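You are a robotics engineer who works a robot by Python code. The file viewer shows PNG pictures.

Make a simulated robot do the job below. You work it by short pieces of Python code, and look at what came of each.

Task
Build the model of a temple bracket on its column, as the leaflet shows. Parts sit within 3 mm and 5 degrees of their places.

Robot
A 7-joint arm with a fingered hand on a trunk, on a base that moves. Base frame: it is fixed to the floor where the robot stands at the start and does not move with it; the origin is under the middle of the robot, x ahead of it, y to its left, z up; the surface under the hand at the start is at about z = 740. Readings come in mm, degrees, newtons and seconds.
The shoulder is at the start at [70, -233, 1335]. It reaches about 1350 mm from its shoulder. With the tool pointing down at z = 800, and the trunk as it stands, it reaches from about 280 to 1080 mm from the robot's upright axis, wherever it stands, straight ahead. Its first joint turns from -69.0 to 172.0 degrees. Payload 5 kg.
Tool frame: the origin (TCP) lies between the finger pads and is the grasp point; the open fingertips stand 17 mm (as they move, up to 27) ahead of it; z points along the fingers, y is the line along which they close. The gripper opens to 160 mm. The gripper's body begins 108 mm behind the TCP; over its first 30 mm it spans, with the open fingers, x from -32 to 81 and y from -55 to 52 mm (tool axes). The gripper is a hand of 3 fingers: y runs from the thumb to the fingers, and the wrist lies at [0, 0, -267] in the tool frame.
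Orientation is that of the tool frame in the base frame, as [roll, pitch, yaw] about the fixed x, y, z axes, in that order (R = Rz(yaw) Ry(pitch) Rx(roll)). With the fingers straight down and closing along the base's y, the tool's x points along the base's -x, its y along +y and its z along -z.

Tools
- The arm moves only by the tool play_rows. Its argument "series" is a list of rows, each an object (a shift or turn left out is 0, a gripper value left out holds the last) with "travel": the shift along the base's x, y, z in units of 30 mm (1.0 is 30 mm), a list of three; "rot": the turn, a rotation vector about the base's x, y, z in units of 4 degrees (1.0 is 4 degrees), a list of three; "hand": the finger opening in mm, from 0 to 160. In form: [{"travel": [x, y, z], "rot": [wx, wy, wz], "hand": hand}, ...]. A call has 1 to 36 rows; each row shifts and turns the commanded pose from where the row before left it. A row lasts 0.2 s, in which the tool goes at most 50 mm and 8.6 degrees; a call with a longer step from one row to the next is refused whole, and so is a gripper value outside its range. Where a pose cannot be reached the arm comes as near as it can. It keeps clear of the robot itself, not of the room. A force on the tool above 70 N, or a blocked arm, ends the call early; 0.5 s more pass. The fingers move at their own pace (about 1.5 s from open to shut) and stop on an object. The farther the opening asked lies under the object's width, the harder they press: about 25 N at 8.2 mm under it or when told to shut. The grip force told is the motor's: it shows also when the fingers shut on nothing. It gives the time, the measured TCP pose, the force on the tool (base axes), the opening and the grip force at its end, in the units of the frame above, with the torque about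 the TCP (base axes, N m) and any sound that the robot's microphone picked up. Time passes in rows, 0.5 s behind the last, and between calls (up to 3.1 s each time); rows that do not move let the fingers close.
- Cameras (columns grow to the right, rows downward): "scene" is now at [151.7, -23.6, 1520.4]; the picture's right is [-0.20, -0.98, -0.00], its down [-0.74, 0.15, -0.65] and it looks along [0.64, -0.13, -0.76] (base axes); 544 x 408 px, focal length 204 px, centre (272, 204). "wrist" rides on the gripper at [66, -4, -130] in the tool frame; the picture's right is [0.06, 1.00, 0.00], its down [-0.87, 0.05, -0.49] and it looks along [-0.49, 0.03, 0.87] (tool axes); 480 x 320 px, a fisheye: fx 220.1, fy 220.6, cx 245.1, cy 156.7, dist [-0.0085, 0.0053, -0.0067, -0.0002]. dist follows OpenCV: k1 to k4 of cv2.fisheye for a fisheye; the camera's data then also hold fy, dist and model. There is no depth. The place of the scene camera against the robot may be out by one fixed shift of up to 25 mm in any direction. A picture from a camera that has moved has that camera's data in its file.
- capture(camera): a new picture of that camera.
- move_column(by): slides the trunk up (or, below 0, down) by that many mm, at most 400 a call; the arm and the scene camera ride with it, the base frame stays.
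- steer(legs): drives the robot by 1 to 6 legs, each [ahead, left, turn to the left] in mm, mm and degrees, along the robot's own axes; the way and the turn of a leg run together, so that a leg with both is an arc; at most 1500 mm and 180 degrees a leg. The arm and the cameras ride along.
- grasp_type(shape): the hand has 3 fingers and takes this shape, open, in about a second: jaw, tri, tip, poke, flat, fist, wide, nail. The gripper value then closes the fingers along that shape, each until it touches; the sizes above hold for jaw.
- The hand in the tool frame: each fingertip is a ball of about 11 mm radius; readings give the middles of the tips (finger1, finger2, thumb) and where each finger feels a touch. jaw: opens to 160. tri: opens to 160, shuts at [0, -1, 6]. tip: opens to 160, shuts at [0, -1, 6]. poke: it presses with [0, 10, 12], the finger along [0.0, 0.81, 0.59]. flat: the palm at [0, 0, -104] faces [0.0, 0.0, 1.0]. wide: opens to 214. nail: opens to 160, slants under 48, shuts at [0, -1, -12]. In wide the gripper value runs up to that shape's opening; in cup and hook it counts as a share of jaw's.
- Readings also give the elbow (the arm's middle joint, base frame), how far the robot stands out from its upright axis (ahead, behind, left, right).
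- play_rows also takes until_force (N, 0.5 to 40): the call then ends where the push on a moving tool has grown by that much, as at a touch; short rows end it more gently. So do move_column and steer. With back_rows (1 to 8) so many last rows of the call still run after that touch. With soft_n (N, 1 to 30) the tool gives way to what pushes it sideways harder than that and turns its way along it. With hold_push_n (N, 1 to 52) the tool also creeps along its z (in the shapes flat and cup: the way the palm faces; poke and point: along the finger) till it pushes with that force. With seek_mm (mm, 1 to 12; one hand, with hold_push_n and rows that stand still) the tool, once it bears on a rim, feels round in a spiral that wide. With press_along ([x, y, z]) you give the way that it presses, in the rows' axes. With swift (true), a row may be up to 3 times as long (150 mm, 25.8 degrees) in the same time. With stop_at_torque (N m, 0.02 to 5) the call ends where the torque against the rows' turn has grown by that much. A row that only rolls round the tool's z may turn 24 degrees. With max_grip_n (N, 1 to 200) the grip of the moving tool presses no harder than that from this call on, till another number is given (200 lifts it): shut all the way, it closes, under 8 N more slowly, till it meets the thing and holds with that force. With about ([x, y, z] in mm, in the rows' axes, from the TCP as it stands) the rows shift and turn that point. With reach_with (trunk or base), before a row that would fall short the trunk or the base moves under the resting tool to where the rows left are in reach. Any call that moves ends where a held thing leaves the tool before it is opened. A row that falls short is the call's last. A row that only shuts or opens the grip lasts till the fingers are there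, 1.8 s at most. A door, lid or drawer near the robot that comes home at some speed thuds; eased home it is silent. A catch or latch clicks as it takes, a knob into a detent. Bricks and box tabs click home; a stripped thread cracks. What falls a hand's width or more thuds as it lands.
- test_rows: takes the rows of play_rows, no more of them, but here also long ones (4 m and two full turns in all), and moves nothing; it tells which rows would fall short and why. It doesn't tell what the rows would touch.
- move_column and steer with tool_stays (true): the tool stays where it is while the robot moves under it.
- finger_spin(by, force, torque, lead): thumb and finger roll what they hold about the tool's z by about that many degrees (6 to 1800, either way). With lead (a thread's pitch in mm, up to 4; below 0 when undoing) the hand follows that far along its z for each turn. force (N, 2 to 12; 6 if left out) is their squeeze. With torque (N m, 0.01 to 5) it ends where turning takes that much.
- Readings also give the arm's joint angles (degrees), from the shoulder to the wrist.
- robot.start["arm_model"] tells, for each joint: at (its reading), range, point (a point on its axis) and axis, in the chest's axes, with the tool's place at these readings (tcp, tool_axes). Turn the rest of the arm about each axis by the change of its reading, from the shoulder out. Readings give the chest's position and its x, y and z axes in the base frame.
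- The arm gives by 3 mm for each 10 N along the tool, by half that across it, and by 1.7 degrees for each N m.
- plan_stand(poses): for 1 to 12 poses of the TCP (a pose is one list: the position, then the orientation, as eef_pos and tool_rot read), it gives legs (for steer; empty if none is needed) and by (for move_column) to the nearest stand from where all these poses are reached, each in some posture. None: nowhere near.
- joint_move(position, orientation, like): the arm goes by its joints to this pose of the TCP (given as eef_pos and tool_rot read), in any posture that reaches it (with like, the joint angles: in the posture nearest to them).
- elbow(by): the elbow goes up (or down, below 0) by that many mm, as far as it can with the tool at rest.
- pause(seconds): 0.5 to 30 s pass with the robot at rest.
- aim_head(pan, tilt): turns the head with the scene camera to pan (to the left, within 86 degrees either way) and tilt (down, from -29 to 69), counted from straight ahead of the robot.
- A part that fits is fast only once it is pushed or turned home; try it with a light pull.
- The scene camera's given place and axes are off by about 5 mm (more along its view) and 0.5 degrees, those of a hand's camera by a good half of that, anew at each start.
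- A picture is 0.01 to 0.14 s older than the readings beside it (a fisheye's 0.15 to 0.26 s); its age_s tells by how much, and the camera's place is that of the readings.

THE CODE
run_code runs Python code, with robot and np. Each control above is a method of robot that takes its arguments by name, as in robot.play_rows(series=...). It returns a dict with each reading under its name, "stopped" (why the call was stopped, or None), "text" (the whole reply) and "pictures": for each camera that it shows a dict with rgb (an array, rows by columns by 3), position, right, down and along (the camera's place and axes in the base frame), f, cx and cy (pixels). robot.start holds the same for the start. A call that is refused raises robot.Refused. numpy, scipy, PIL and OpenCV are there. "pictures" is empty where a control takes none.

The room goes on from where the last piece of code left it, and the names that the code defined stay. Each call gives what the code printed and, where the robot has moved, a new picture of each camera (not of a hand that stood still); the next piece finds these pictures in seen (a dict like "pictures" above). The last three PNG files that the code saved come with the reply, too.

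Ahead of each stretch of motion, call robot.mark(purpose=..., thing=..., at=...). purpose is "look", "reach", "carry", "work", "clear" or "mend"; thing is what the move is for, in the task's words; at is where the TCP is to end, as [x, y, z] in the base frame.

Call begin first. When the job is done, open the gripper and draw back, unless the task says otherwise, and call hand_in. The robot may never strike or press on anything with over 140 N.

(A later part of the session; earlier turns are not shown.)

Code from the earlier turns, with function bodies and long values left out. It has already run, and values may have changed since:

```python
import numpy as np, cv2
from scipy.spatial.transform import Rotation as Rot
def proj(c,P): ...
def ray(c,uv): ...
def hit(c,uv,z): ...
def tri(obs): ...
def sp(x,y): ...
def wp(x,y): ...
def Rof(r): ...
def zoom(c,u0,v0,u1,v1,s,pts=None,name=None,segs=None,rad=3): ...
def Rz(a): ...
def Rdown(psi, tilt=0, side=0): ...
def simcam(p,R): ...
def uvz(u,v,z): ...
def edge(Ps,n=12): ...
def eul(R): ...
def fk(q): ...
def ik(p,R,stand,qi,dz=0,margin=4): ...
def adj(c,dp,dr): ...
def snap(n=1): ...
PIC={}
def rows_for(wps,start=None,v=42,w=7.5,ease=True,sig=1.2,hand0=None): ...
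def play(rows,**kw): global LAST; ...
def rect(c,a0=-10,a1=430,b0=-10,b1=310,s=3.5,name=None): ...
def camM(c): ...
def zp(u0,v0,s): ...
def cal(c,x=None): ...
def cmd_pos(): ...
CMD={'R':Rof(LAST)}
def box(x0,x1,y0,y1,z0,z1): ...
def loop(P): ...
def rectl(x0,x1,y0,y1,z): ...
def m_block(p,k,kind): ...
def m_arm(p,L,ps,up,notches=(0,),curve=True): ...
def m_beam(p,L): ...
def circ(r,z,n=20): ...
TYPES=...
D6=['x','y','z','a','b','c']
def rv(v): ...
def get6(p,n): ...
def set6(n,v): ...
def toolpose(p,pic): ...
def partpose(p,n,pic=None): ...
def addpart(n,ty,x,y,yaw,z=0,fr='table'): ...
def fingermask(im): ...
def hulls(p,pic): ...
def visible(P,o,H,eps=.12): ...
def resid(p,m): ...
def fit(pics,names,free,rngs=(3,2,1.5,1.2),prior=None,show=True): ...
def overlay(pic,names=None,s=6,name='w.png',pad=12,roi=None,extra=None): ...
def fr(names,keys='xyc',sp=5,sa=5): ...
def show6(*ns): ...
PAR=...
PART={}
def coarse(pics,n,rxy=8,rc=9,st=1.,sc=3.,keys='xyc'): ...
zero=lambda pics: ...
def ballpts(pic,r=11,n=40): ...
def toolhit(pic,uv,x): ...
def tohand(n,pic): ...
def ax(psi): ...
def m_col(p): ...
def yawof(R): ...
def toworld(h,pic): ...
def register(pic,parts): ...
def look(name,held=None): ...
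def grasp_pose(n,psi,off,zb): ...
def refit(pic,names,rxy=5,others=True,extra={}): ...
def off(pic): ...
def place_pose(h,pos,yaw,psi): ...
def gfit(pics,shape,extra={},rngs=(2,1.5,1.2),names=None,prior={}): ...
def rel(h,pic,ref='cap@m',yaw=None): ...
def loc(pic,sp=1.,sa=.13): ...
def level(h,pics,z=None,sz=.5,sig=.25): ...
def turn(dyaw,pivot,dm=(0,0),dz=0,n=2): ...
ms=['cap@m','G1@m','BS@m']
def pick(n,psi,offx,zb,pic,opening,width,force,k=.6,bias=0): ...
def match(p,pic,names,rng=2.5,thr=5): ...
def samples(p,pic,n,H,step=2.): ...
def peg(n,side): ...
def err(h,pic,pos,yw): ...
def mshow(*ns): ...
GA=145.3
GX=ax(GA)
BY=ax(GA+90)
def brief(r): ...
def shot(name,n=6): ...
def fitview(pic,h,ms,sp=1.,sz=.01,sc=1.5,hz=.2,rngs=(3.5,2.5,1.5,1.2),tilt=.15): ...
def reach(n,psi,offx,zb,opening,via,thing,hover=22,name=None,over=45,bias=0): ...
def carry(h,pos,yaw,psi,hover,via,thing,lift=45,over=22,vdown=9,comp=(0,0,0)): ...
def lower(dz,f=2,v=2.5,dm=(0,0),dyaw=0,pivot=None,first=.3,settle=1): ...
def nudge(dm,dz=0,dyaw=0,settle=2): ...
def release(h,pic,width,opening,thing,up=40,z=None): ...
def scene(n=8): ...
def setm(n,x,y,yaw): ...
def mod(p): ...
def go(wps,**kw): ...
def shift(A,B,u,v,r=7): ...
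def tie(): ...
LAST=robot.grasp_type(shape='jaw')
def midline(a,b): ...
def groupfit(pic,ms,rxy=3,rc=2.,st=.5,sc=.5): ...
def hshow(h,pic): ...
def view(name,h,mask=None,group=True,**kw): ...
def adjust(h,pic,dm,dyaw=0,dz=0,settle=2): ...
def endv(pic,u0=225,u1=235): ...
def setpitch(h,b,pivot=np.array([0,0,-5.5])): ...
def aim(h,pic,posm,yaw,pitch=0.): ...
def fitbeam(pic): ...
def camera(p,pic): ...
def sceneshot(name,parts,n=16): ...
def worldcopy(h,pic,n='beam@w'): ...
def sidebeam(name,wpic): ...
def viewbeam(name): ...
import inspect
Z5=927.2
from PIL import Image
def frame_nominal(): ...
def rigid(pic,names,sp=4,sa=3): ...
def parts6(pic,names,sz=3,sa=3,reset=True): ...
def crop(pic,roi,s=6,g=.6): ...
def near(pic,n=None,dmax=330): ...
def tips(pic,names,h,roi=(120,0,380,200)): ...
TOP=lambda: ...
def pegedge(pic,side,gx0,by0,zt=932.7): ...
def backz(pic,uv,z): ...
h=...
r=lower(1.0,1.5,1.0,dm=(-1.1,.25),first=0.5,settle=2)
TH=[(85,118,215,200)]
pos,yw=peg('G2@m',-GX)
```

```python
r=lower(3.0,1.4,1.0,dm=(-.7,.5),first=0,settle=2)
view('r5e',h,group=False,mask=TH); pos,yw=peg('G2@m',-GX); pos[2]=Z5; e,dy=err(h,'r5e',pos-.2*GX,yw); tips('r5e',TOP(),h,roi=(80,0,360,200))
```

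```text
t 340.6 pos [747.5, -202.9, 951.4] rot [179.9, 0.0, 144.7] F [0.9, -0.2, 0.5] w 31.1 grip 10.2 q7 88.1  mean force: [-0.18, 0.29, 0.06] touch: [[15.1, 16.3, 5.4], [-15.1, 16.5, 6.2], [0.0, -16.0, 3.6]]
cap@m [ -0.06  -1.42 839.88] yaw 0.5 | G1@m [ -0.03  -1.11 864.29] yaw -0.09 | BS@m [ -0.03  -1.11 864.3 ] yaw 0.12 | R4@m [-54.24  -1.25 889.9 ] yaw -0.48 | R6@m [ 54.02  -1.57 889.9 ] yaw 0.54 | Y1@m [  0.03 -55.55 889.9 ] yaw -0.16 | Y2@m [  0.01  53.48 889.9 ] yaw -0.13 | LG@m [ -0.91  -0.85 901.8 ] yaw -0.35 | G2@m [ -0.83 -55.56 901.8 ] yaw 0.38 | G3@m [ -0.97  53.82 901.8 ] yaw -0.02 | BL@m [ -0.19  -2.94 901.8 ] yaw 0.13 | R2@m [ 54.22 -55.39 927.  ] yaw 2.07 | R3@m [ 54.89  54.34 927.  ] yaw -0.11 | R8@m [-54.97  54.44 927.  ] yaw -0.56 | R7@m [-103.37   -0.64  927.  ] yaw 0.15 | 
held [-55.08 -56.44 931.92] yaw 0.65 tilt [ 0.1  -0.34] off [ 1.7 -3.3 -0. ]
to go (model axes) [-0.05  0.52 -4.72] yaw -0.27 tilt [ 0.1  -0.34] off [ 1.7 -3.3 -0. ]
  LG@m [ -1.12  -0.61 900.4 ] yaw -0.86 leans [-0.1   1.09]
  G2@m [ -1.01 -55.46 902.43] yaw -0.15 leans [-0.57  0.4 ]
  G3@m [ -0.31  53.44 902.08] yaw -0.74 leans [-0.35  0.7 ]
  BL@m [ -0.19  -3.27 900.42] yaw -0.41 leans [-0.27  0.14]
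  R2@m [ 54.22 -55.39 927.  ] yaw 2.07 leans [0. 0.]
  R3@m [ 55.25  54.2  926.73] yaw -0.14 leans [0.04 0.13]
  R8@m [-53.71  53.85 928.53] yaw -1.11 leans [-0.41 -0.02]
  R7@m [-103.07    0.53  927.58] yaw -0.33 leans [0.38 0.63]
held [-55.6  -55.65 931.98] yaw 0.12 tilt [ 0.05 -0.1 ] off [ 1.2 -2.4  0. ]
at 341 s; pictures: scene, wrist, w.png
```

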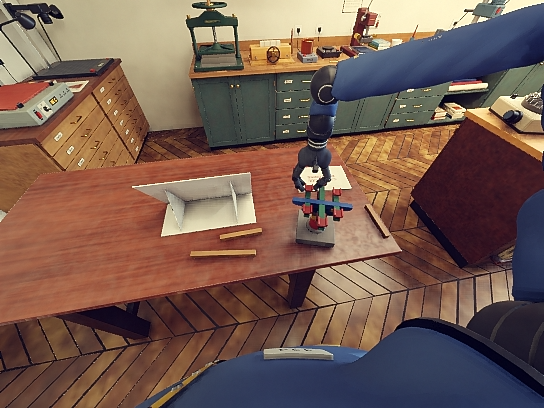

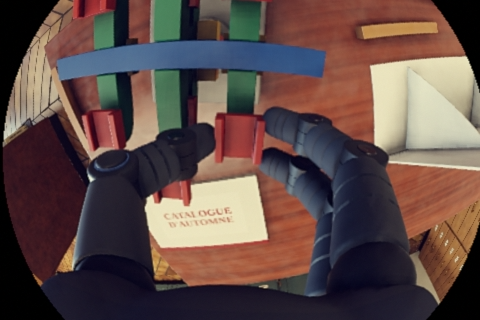

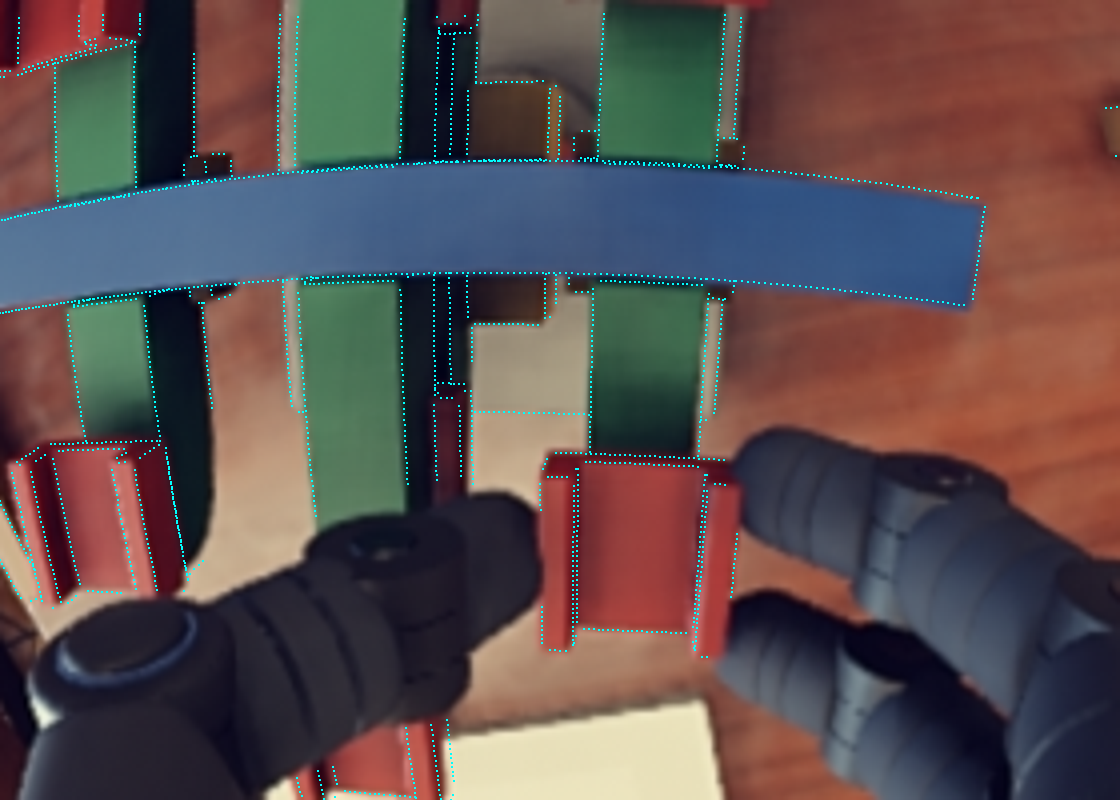

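```python
def lean(pic,n):
    keep=get6(PAR,n).copy(); fit([pic],[n]+[m for m in near(pic,dmax=420) if m!=n and PART[m][1]!='tool'],{**fr([n],'xyc',1.,1.),**fr([n],'zab',3,3)},rngs=(3,2.5,2,1.5,1.2),show=False)
    t,R=partpose(PAR,n); set6(n,keep); l=np.degrees((Rz(GA).T@R[:,2])[:2]); print(n,'leans',l.round(2),'z',t[2].round(1)); return l
r=lower(2.0,1.4,1.0,dm=(.1,.45),first=0.3,settle=2)
view('r5f',h,group=False,mask=TH); l=lean('r5f','G2@m')
if not r['stopped'] and abs(l[0])<1.7:
    z=partpose(PAR,h,'r5f')[0][2]
    r=lower(min(2.6,z-927.5),1.4,1.3,first=0,settle=2); view('r5g',h,group=False,mask=TH); lean('r5g','G2@m'); overlay('r5g',roi=(80,0,360,200),s=4)
```

```text
t 341.8 pos [747.9, -203.6, 948.0] rot [179.9, 0.0, 144.7] F [0.3, 0.8, -0.6] w 31.1 grip 10.3 q7 88.1  mean force: [-0.02, -0.53, 0.17] touch: [[14.2, 15.3, 5.8], [-14.6, 16.3, 5.7], [0.7, -16.4, 3.3]]
cap@m [  0.03  -1.36 839.88] yaw 0.13 | G1@m [ -0.03  -1.17 864.29] yaw 0.03 | BS@m [ -0.03  -1.17 864.3 ] yaw 0.12 | R4@m [-54.31  -1.22 889.9 ] yaw -0.61 | R6@m [ 54.01  -1.63 889.9 ] yaw 0.57 | Y1@m [  0.1  -55.53 889.9 ] yaw -0.12 | Y2@m [ -0.06  53.48 889.9 ] yaw -0.06 | LG@m [ -0.82  -0.82 901.8 ] yaw -0.29 | G2@m [ -0.73 -55.66 901.8 ] yaw -0.31 | G3@m [ -0.98  53.85 901.8 ] yaw 0.02 | BL@m [ -0.14  -3.   901.8 ] yaw 0.17 | R2@m [ 54.22 -55.39 927.  ] yaw 2.07 | R3@m [ 54.93  54.48 927.  ] yaw -0.13 | R8@m [-54.97  54.63 927.  ] yaw -0.61 | R7@m [-103.67   -0.53  927.  ] yaw 0.05 | 
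held [-55.26 -55.77 929.32] yaw 0.78 tilt [-0.05 -0.33] off [ 1.4 -3.  -0.7]
G2@m leans [-0.11 -0.03] z 901.2
t 342.8 pos [747.5, -203.4, 948.0] rot [179.9, 0.0, 144.7] F [-1.0, -0.1, 0.3] w 31.1 grip 10.0 q7 88.0  mean force: [0.17, 0.06, -0.2] touch: [[15.0, 16.1, 5.6], [-14.7, 16.0, 6.3], [0.1, -15.7, 4.0]]
cap@m [ -0.05  -1.42 839.88] yaw 0.33 | G1@m [ -0.03  -1.12 864.29] yaw -0.17 | BS@m [ -0.03  -1.12 864.3 ] yaw 0.12 | R4@m [-54.24  -1.33 889.9 ] yaw -0.82 | R6@m [ 54.    -1.73 889.9 ] yaw 0.6 | Y1@m [  0.15 -55.53 889.9 ] yaw -0.17 | Y2@m [ -0.07  53.45 889.9 ] yaw 0.04 | LG@m [ -0.73  -0.82 901.8 ] yaw -0.25 | G2@m [ -0.68 -55.64 901.8 ] yaw -0.24 | G3@m [ -0.92  53.88 901.8 ] yaw 0.13 | BL@m [ -0.13  -3.04 901.8 ] yaw 0.15 | R2@m [ 54.22 -55.39 927.  ] yaw 2.07 | R3@m [ 54.95  54.54 927.  ] yaw -0.05 | R8@m [-55.    54.72 927.  ] yaw -0.6 | R7@m [-103.87   -0.41  927.  ] yaw -0.02 | 
held [-55.27 -56.06 927.94] yaw 0.84 tilt [ 0.02 -0.36] off [ 1.4 -3.3 -0.2]
G2@m leans [-0.95  0.02] z 902.6
at 343 s; pictures: scene, wrist, w.png
```

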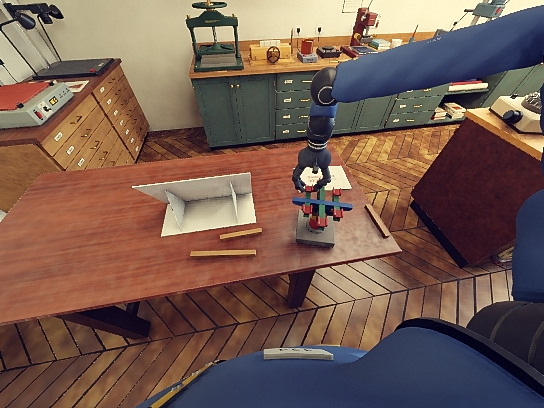

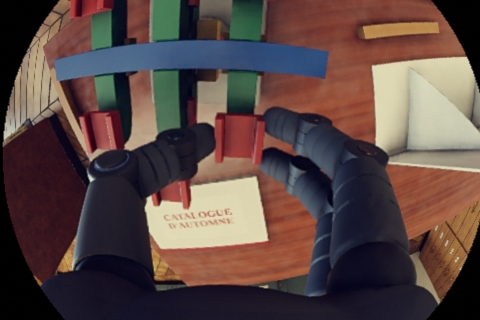

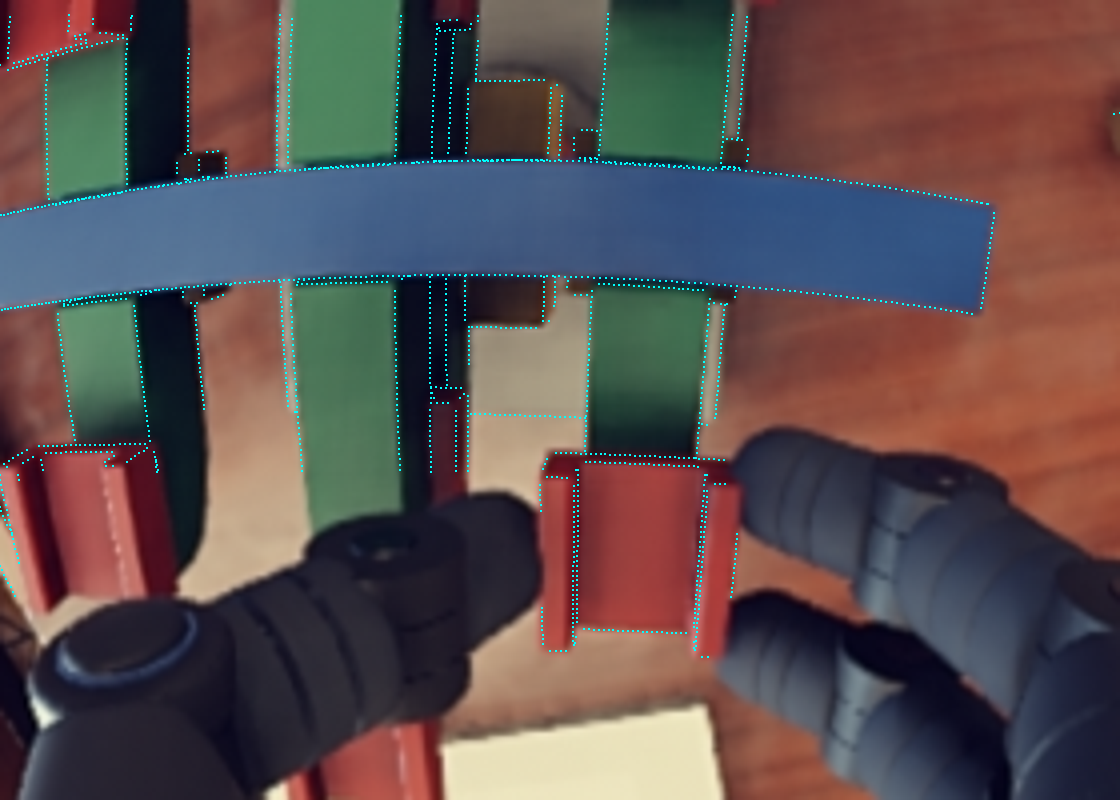

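```python
print({k:round(v,2) for k,v in PAR.items() if '.' not in k})
print(PART['W1'],PART['WL'],PART['R5@h'])
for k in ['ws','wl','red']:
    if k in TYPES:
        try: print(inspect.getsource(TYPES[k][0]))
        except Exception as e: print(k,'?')
def side_rect(pic,n,side,s=8,L=None,zr=(-6,30),g=.6):
    t,R=partpose(PAR,n,pic); c=camera(PAR,pic); L=L or 100
    xs=np.arange(-L,L,1/s); zs=np.arange(zr[1],zr[0],-1/s); X,Z=np.meshgrid(xs,zs)
    P=np.stack([X,np.full_like(X,side*10),Z],-1)@R.T+t; uv=proj(c,P).astype(np.float32)
    im=cv2.remap(PIC[pic]['rgb'],uv[...,0],uv[...,1],cv2.INTER_CUBIC); im=((im/255.)**g*255).astype(np.uint8)
    for x in range(-L,L,10): cv2.line(im,(int((x+L)*s),0),(int((x+L)*s),10),(0,255,255),1); cv2.putText(im,str(x),(int((x+L)*s)-10,24),0,.4,(0,255,255))
    for z in (0,22.8): cv2.line(im,(0,int((zr[1]-z)*s)),(20,int((zr[1]-z)*s)),(0,255,255),1)
    return im
for p_ in ['r1p','r1a','r1b','r2a']:
    t,R=partpose(PAR,'W1'); print(p_,(R.T@(camera(PAR,p_)['position']-t)).round())
Image.fromarray(np.vstack([side_rect(p_,'W1',1,s=7) for p_ in ['r1p','r1a','r1b','r2a']])).save('c.png')
```

```text
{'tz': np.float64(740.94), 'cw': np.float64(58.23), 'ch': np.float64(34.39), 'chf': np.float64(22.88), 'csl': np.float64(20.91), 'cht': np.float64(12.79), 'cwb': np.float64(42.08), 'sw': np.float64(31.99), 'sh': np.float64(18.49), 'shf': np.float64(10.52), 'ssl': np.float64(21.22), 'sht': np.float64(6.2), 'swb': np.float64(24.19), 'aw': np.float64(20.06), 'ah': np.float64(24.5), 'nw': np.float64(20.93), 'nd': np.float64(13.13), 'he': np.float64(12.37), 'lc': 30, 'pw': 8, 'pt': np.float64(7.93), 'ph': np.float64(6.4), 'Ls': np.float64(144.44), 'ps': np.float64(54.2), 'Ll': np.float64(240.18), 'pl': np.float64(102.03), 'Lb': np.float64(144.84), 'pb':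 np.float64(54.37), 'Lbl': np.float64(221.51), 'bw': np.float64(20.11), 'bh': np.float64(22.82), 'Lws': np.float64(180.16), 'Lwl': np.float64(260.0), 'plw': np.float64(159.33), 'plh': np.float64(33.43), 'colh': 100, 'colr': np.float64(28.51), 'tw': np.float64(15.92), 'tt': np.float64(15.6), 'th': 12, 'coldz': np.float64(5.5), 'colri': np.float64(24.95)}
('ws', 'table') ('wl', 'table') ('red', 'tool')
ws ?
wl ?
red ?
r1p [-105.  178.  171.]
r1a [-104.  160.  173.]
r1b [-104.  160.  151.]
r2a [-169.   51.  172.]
at 343 s; pictures: c.png
```

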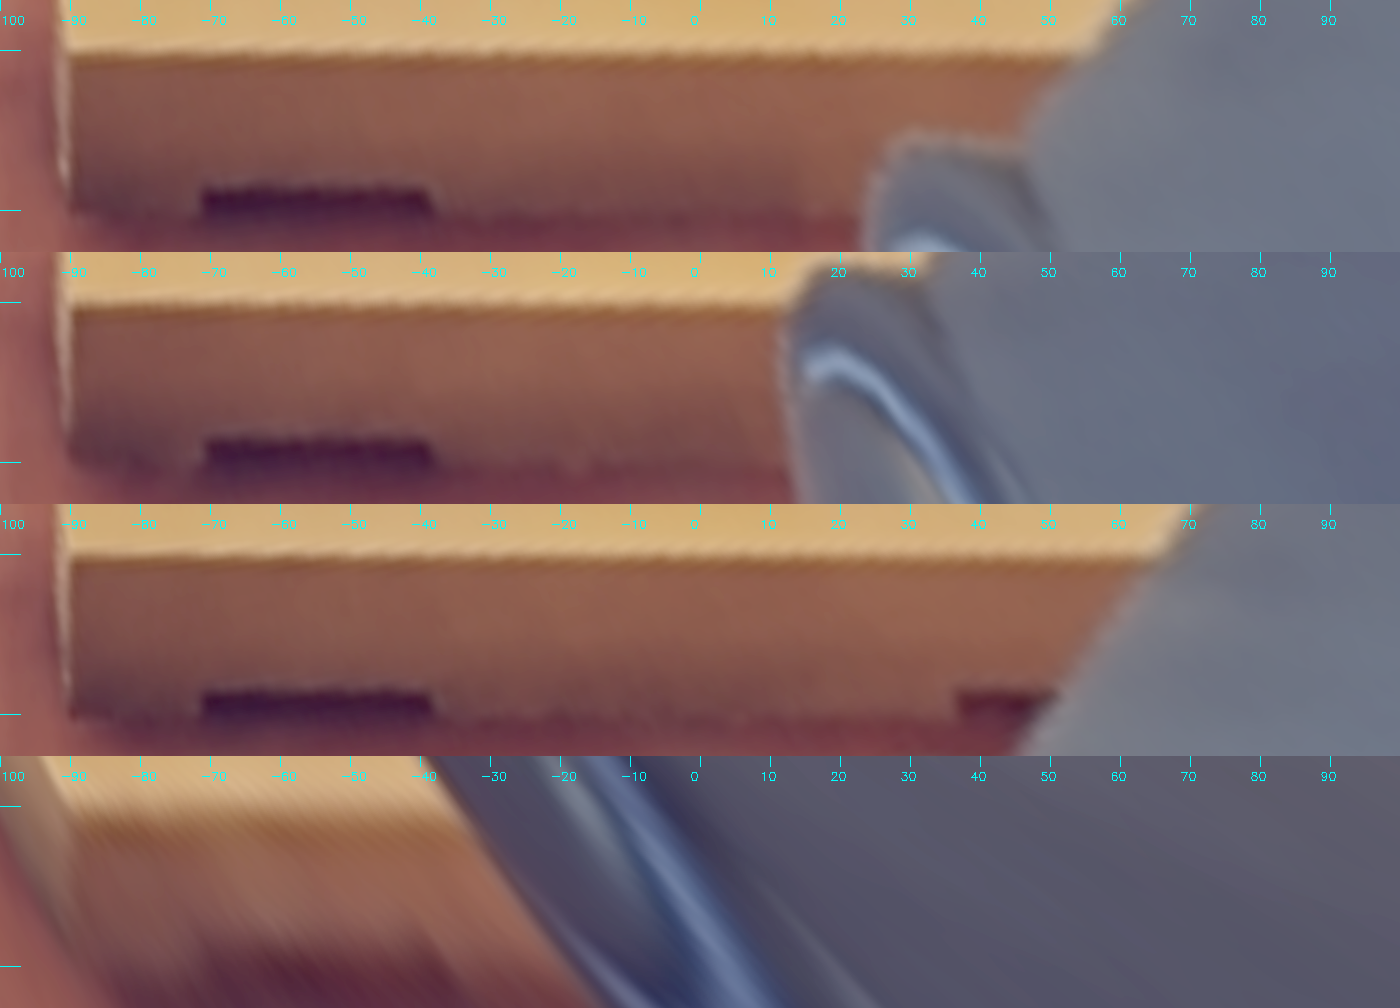

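```python
n=release(h,'r5g',29.6,43,'red block',z=927.0)
p=CMD['p']
pic=reach('WL',246,-20,18.8,33,[(p+[0,0,34],None,43,16),(np.array([725,-110,1000.]),Rdown(175),38),(np.array([700,70,930.]),Rdown(230),33)],'long wooden beam',hover=24)
if pic: overlay(pic,roi=(0,0,480,320),s=2); show6('WL'); show6('W1')
```

```text
t 344.4 pos [747.6, -203.5, 948.1] rot [179.9, 0.0, 144.7] F [1.0, 0.0, -0.5] w 44.1 grip 0.1 q7 88.0  mean force: [0.05, -0.1, -0.07]
t 349.3 pos [717.5, 169.2, 790.3] rot [179.5, 0.3, -114.6] F [-0.8, 0.2, 0.0] w 33.1 grip 0.0 q7 22.3 
fit n 387 med|r| 0.13
WL refit by [-0.45 -0.12  0.    0.    0.   -0.05] off [-0.22  0.88  0.37] [ 0.21  0.35 -0.88]
WL [725.38 186.51   0.     0.     0.    66.19]
W1 [781.38  91.81   0.     0.     0.    76.21]
at 349 s; pictures: scene, wrist, w.png
```

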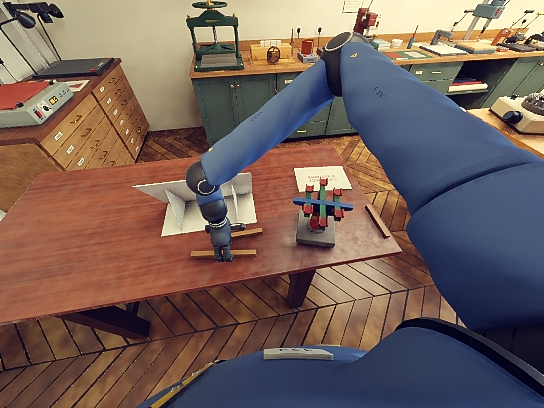

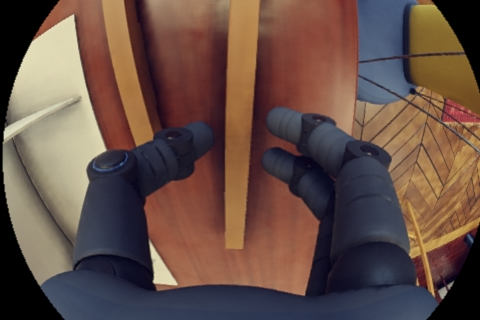

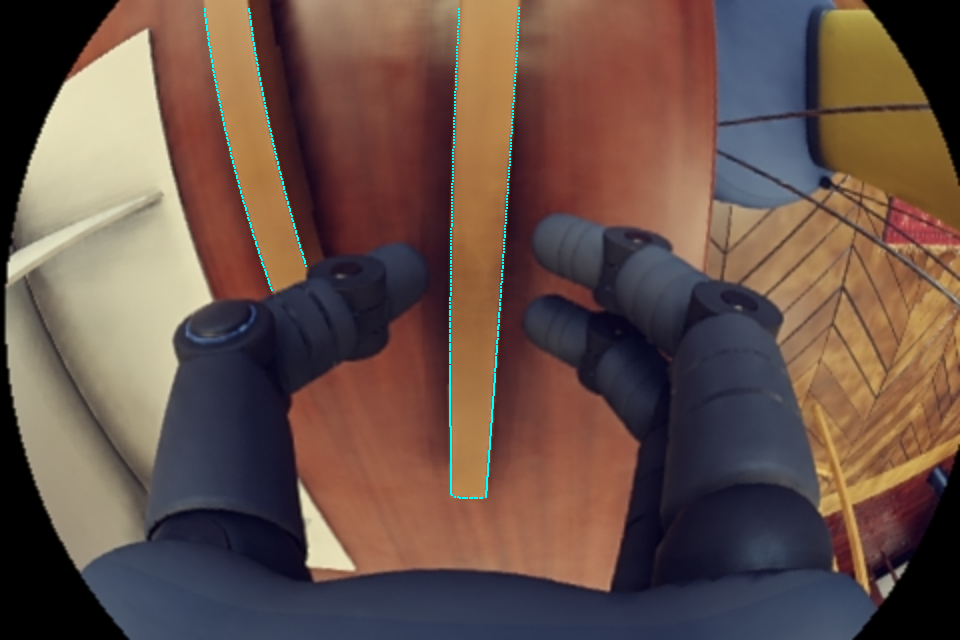

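```python
for k in ['LG@h','BL@h','G2@h','G3@h']:
    if k+'.x' in PAR: show6(k)
h=pick('WL',246,-43,19.0,'wla',33,20.1,20,k=.7)
overlay('wlb',roi=(120,0,380,300),s=3)
```

```text
LG@h [ 29.06  -0.24 -25.39   0.01   0.17   0.1 ]
BL@h [-91.34   0.89 -27.76   0.    -1.7   -0.96]
G2@h [ 30.38   0.25 -26.09   0.02   0.09   1.63]
G3@h [  30.89    0.13  -24.9     0.02    0.11 -179.36]
t 351.0 pos [708.6, 147.9, 765.0] rot [179.8, 0.3, -113.8] F [-1.5, -0.6, 0.9] w 33.1 grip 0.0 q7 19.8 
t 352.3 pos [708.5, 147.0, 765.5] rot [179.8, 0.3, -113.8] F [0.0, -0.5, -0.7] w 16.9 grip 19.8 q7 19.9  mean force: [-0.16, -0.01, -0.14] touch: [[14.1, 11.1, 5.5], [-15.1, 11.0, 6.2], [0.1, -9.1, 3.7]]
moved by grip [-0.61  1.85  0.    0.    0.   -0.38] off [-0.2  1.2 -1.1]
WL@h [-43.84  -0.41 -23.65   0.24  -0.24 179.65]
at 352 s; pictures: scene, wrist, w.png
```

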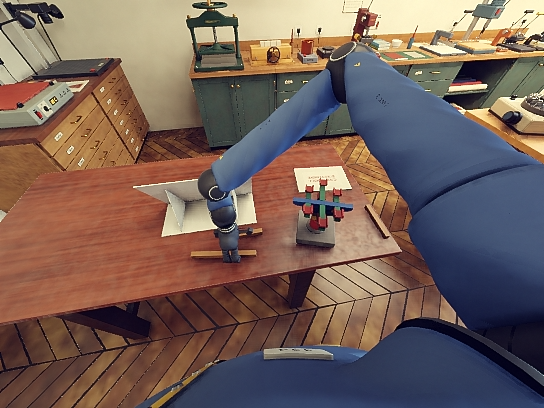

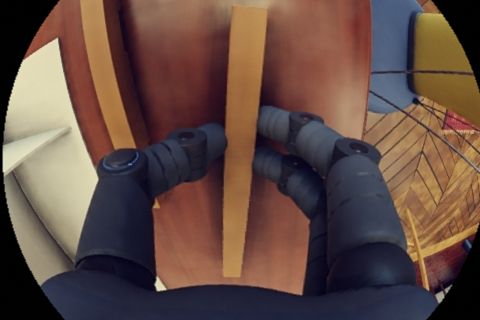

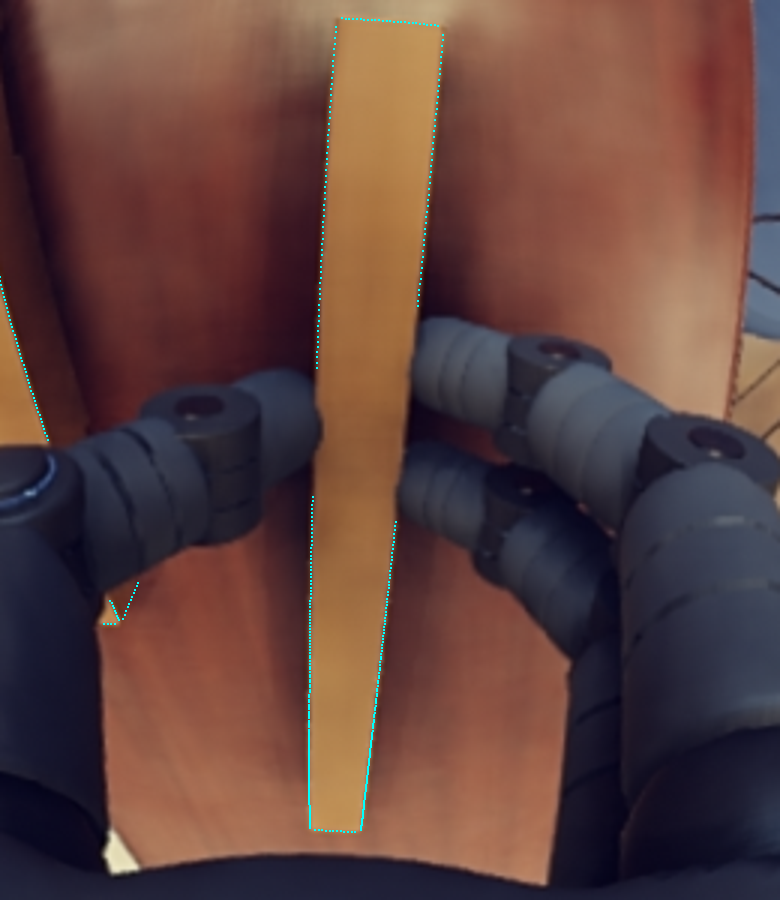

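```python
ZB=934.3
C0=np.r_[get6(PAR,'COL')[:2],0]
pos=C0+Rz(GA)@np.array([-.3,-.6,ZB]); yw=GA-.15
r=carry(h,pos,yw,325,15.5,[(np.array([708,105,900.]),Rdown(258),None),(np.array([708,-40,1015.]),Rdown(298),None),(np.array([707,-190,1015.]),Rdown(322),None)],'long wooden beam',over=26,comp=Rz(GA)@np.array([-.3,1.3,0]))
if r and not r['stopped']:
    view('wlc',h); e,dy=err(h,'wlc',pos,yw); overlay('wlc',roi=(120,0,380,300),s=3)
```

```text
t 356.7 pos [707.5, -238.9, 973.9] rot [179.8, 0.1, -35.4] F [-0.3, 0.2, -1.6] w 16.4 grip 19.9 q7 -93.5  touch: [[15.1, 11.2, 6.6], [-14.9, 11.5, 6.3], [0.4, -8.7, 4.5]]
group [-0.3  0.4] 0.0
cap@m [ -0.47  -0.85 839.88] yaw 0.1 | G1@m [ -0.46  -0.71 864.29] yaw -0.17 | BS@m [ -0.46  -0.71 864.3 ] yaw 0.24 | R4@m [-54.58  -0.32 889.9 ] yaw -0.58 | R6@m [ 53.76  -1.   889.9 ] yaw 0.49 | Y1@m [ -0.13 -55.12 889.9 ] yaw -0.17 | Y2@m [ -0.35  53.86 889.9 ] yaw 0.04 | LG@m [ -1.02  -0.41 901.8 ] yaw -0.25 | G2@m [ -0.71 -54.79 901.8 ] yaw -0.29 | G3@m [ -0.71  54.26 901.8 ] yaw 0.24 | BL@m [ -0.68  -2.63 901.8 ] yaw 0.02 | R2@m [ 53.87 -55.21 927.  ] yaw 1.49 | R1@m [103.06  -0.22 927.  ] yaw 0.23 | R3@m [ 54.75  54.6  927.  ] yaw 0.15 | R8@m [-55.   54.5 927. ] yaw -0.28 | R7@m [-103.58   -0.35  927.  ] yaw -0.03 | R5@m [-55.6  -54.66 927.  ] yaw 0.18 | 
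held [ -1.61  -0.25 949.46] yaw -0.61 tilt [-0.25 -0.48] off [-0.7 -1.4 -0.6]
to go (model axes) [  1.31  -0.35 -15.16] yaw 0.46 tilt [-0.25 -0.48] off [-0.7 -1.4 -0.6]
at 357 s; pictures: scene, wrist, w.png
```

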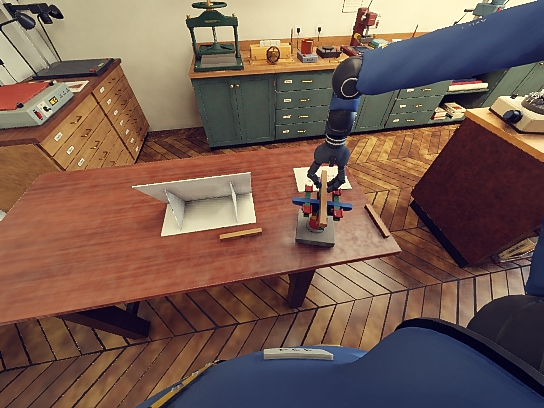

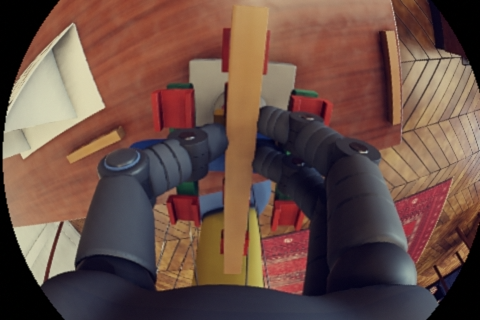

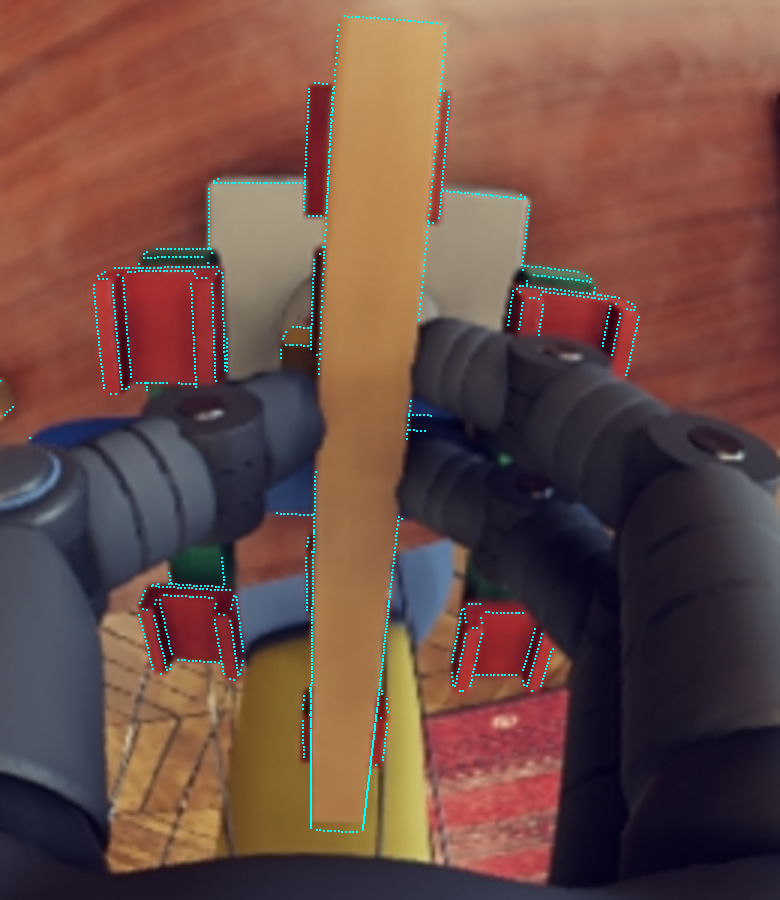

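```python
def beamfit(pic,h,a,b,sweep=True):
    best=None; x0=get6(PAR,h).copy()
    ns=near(pic,dmax=420); ns=sorted(set(ns)|{h,a,b})
    free={**fr([pic],D6,.5,.13),**fr([m for m in ms if m in ns],'xyc',.5,.7),**fr([h],'xyc',2,2),h+'.b':3,h+'.a':.15,h+'.z':1.0}
    fit([pic],ns,free,rngs=(4,3,2,1.5,1.2),show=False)
    t,R=partpose(PAR,h,pic); d=R[:,0]*np.sign(R[:,0]@GX); out=[]
    for n in (a,b):
        q,Q=partpose(PAR,n); s=np.sign(mod(q)[0]); L=102.03 if PART[h][0]=='wl' else 54.4
        e=Rz(GA).T@(q-(t+s*L*d)); out.append(e); print(' ',n,mod(q).round(2),'yaw',round((yawof(Q)-GA+45)%90-45,2),'block minus notch',e[:2].round(2),'underside z',(t+s*L*d)[2].round(1))
    hshow(h,pic); show6(h); return out
t,R=toolpose(PAR,'wlc')
for sgn in (1,-1):
    keep=get6(PAR,h).copy(); PAR[h+'.b']+=sgn*1.3; q,Q=partpose(PAR,h,'wlc'); print(sgn,(Q[:,0]*np.sign(Q[:,0]@GX))[2]); 
    if (Q[:,0]*np.sign(Q[:,0]@GX))[2]<-.01: PAR[h+'.z']-=1.0; break
    set6(h,keep)
o=beamfit('wlc',h,'R7@m','R1@m'); overlay('wlc',roi=(180,0,300,300),s=4)
```

```text
1 0.02695892788822448
-1 -0.01841304984859556
  R7@m [-103.34   -0.34  927.  ] yaw -0.13 block minus notch [ 0.62 -1.15] underside z 950.6
  R1@m [103.12  -0.31 927.  ] yaw 0.27 block minus notch [3.08 1.03] underside z 946.2
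held [ -1.96  -0.26 948.37] yaw -0.6 tilt [ 1.23 -0.54] off [-0.6 -1.4 -1. ]
WL@h [-42.9   -1.05 -24.41   0.    -1.68 179.71]
at 357 s; pictures: w.png
```

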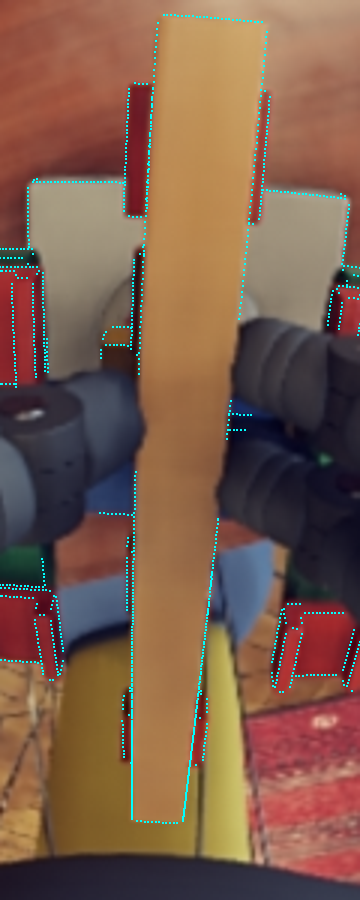

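```python
t,R=partpose(PAR,'WL'); cand=[]
for p_ in PIC:
    if PIC[p_].get('fixed') or 'WL' not in PIC[p_].get('parts',[]): continue
    try: c=camera(PAR,p_)
    except Exception: continue
    for s in (-1,1):
        P=t+s*102*R[:,0]+[0,0,2]; q=R.T@(c['position']-P); uv=proj(c,P); d=np.linalg.norm(q)
        if (P-c['position'])@c['along']>.2*d and 15<uv[0]<465 and 5<uv[1]<300 and not PIC[p_]['mask'][int(uv[1]),int(uv[0])]:
            cand.append((abs(q[1])/d/d*1e3,p_,s,int(np.sign(q[1])),q.round()))
cand.sort(key=lambda x:-x[0]); print(*cand[:8],sep='\n')
Image.fromarray(np.vstack([side_rect(p_,'WL',sd,s=5,L=140) for _,p_,s,sd,q in cand[:6]])).save('c.png')
```

```text
(np.float64(2.6876552683878936), 'bsb', 1, -1, array([ 13., -81., 153.]))
(np.float64(1.79715696002628), 'g3b', 1, -1, array([-192., -408.,  154.]))
(np.float64(1.7644946437360784), 'bsa', 1, -1, array([ 15., -79., 195.]))
(np.float64(1.7381532668305857), 'g3a', 1, -1, array([-191., -407.,  178.]))
(np.float64(1.5764743566596973), 'r1p', -1, 1, array([-97.,  67., 169.]))
(np.float64(1.5224762031373162), 'y2a', -1, 1, array([-137.,   74.,  156.]))
(np.float64(1.4925864485023033), 'r2b', -1, -1, array([-137.,  -68.,  148.]))
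(np.float64(1.4171592051870734), 'y1e', -1, -1, array([-154., -104.,  198.]))
at 357 s; pictures: c.png
```

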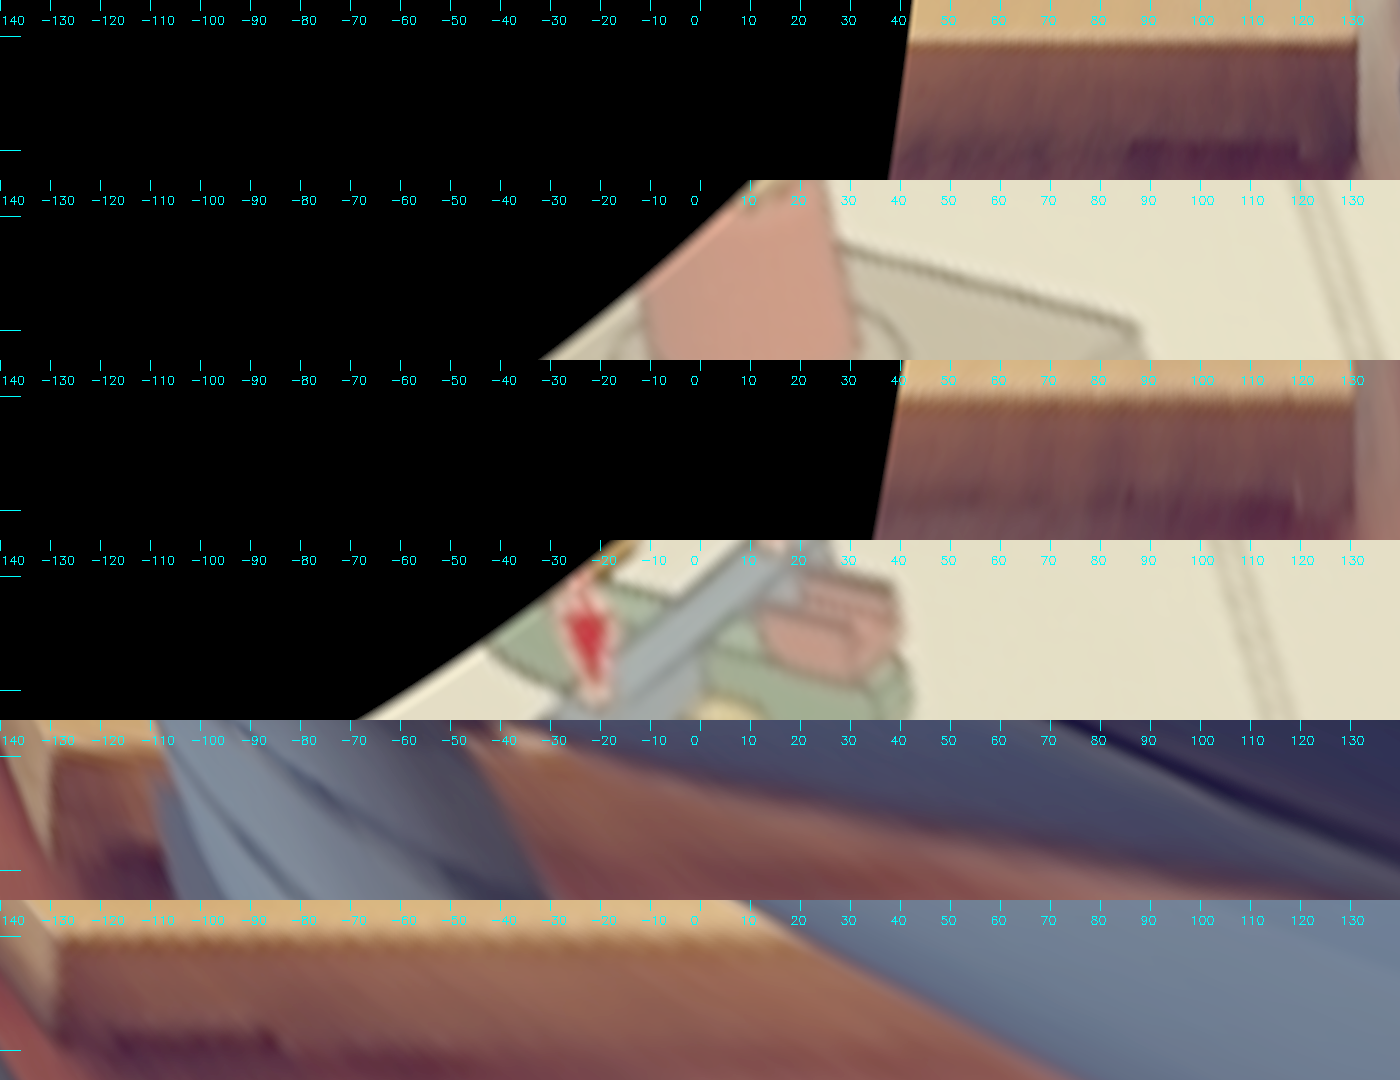

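```python
def beammove(h,pic,dm,dz,dyaw=0,dlean=0,droll=0,settle=2,**kw):
    c=partpose(PAR,h,pic)[0]-toolpose(PAR,pic)[0]+CMD['p']
    Q=Rz(dyaw)@Rot.from_rotvec(np.radians(dlean)*BY-np.radians(droll)*GX).as_matrix()
    p=c+Q@(CMD['p']-c)+Rz(GA)@np.r_[dm,dz]
    return go([(p,Q@CMD['R'],None,10)],ease=False,settle=settle,**kw)
print(Rot.from_rotvec(np.radians(-1.25)*BY).apply([0,0,1])@GX)
r=beammove(h,'wlc',(.4,0),.2,dyaw=.6,dlean=-1.3,droll=.3)
look('wld',h); loc('wld'); o=beamfit('wld',h,'R7@m','R1@m'); overlay('wld',roi=(180,0,300,300),s=4)
```

```text
-0.02181488503456112
t 357.5 pos [707.7, -238.9, 971.4] rot [-179.7, 1.5, -34.6] F [-0.3, 0.4, -1.3] w 16.5 grip 19.9 q7 -95.3  mean force: [0.04, 0.5, -0.45] touch: [[16.0, 10.6, 5.5], [-15.5, 10.9, 5.0], [-0.6, -8.9, 4.1]]
  R7@m [-103.3    -0.07  927.  ] yaw -0.03 block minus notch [0.03 0.6 ] underside z 947.2
  R1@m [103.2   -0.61 927.  ] yaw 0.38 block minus notch [ 2.48 -1.6 ] underside z 947.7
held [ -1.31   0.16 947.48] yaw 0.47 tilt [-0.14 -0.08] off [-0.4 -1.1 -1.9]
WL@h [-42.94  -1.   -24.62   0.    -1.62 179.85]
at 358 s; pictures: scene, wrist, w.png
```

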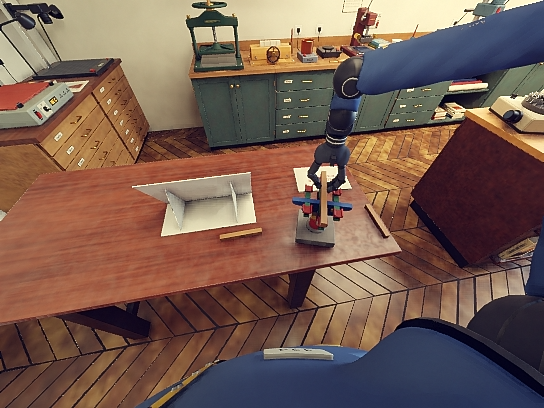

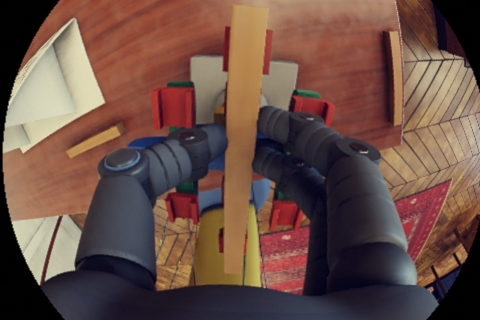

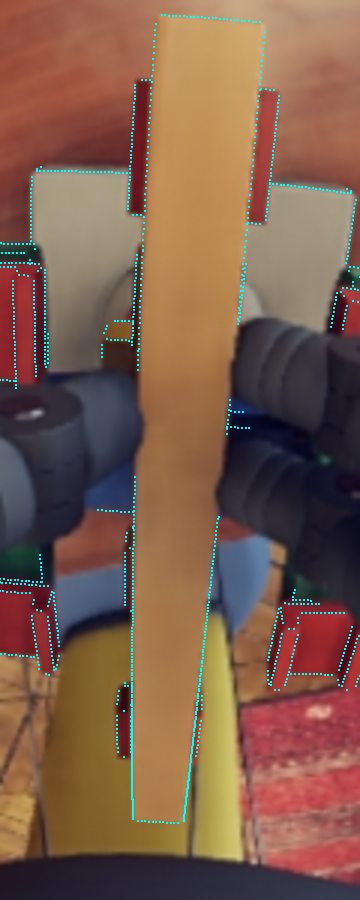

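```python
r=beammove(h,'wld',(-.1,-.4),0,dyaw=-.5)
look('wle',h); loc('wle'); o=beamfit('wle',h,'R7@m','R1@m'); overlay('wle',roi=(180,0,300,300),s=4)
```

```text
t 358.2 pos [707.9, -239.2, 972.5] rot [-179.6, 1.5, -35.1] F [0.2, -0.7, -0.3] w 16.5 grip 20.2 q7 -94.9  mean force: [0.13, 0.25, -0.54] touch: [[15.7, 10.5, 6.3], [-15.0, 10.6, 5.9], [0.2, -8.8, 4.1]]
  R7@m [-103.17    0.13  927.  ] yaw 0.03 block minus notch [ 0.23 -0.02] underside z 947.5
  R1@m [103.23  -0.5  927.  ] yaw 0.25 block minus notch [2.57 0.06] underside z 948.2
held [ -1.37  -0.2  947.85] yaw -0.2 tilt [-0.18  0.12] off [-0.5 -0.9 -1.6]
WL@h [-43.05  -1.02 -24.56   0.    -1.65 179.84]
at 358 s; pictures: scene, wrist, w.png
```

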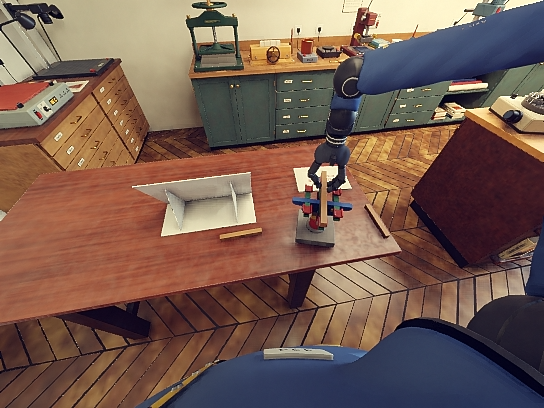

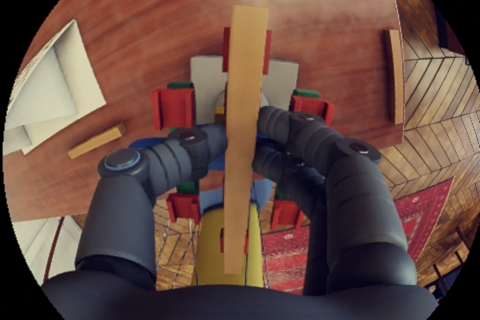

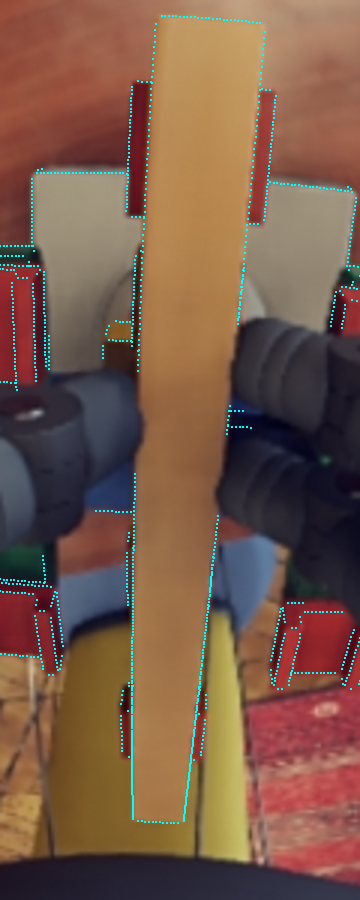

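```python
r=lower(6.0,1.6,1.5,dm=(0,.1),first=0.5,settle=2)
look('wlf',h); loc('wlf'); o=beamfit('wlf',h,'R7@m','R1@m'); overlay('wlf',roi=(180,0,300,300),s=4)
```

```text
t 359.9 pos [707.4, -239.0, 965.5] rot [-179.6, 1.6, -35.0] F [-0.3, -0.1, -1.5] w 16.8 grip 19.8 q7 -94.9  mean force: [-0.16, 0.15, -0.94] touch: [[15.3, 11.1, 6.2], [-14.7, 10.3, 5.4], [-0.2, -9.1, 4.1]]
  R7@m [-102.97   -0.31  927.  ] yaw -0.15 block minus notch [-0.29 -0.44] underside z 939.9
  R1@m [103.29  -0.88 927.  ] yaw 0.19 block minus notch [1.96 0.73] underside z 944.4
held [ -0.68  -0.74 942.15] yaw -0.49 tilt [-1.24  0.28] off [-0.1 -1.3 -1.8]
WL@h [-43.35  -0.94 -24.13   0.01  -0.58 179.73]
at 360 s; pictures: scene, wrist, w.png
```

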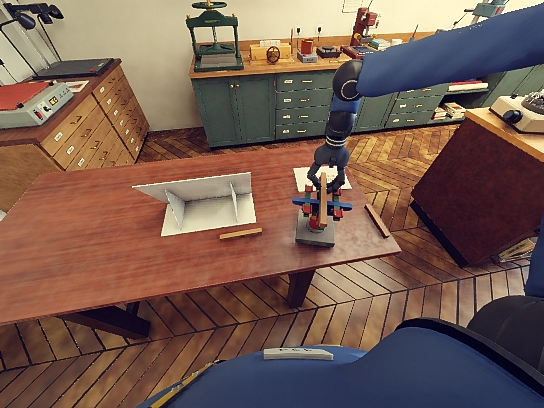

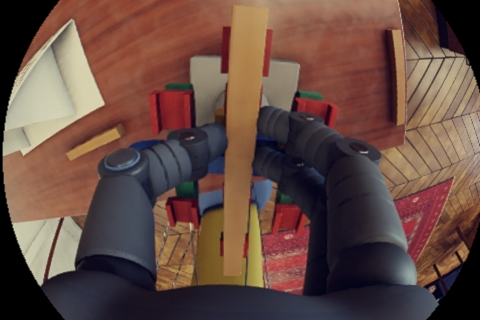

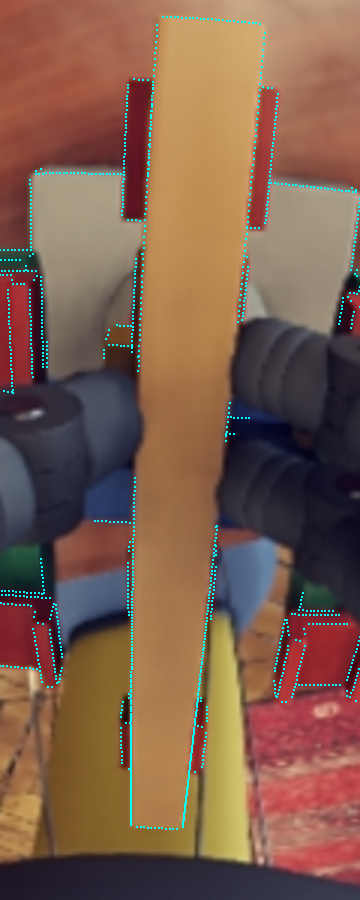

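```python
r=beammove(h,'wlf',(-.2,.2),0,dyaw=.3)
look('wlg',h); loc('wlg'); o=beamfit('wlg',h,'R7@m','R1@m'); overlay('wlg',roi=(180,0,300,300),s=4)
```

```text
t 360.6 pos [708.2, -240.1, 967.3] rot [-180.0, 1.7, -34.7] F [0.5, 0.0, -0.5] w 16.8 grip 19.7 q7 -95.3  mean force: [-0.09, -0.22, -0.96] touch: [[15.2, 10.4, 6.7], [-15.1, 11.4, 6.0], [-0.5, -8.8, 3.7]]
  R7@m [-102.92   -0.13  927.  ] yaw 0.0 block minus notch [ 0.19 -0.33] underside z 941.4
  R1@m [103.43  -1.03 927.  ] yaw 0.15 block minus notch [ 2.48 -0.8 ] underside z 942.1
held [ -1.08  -0.02 941.72] yaw -0.12 tilt [-0.2  -0.09] off [ 0.  -0.9 -1.8]
WL@h [-42.97  -0.87 -24.61   0.01  -1.69 179.73]
at 361 s; pictures: scene, wrist, w.png
```

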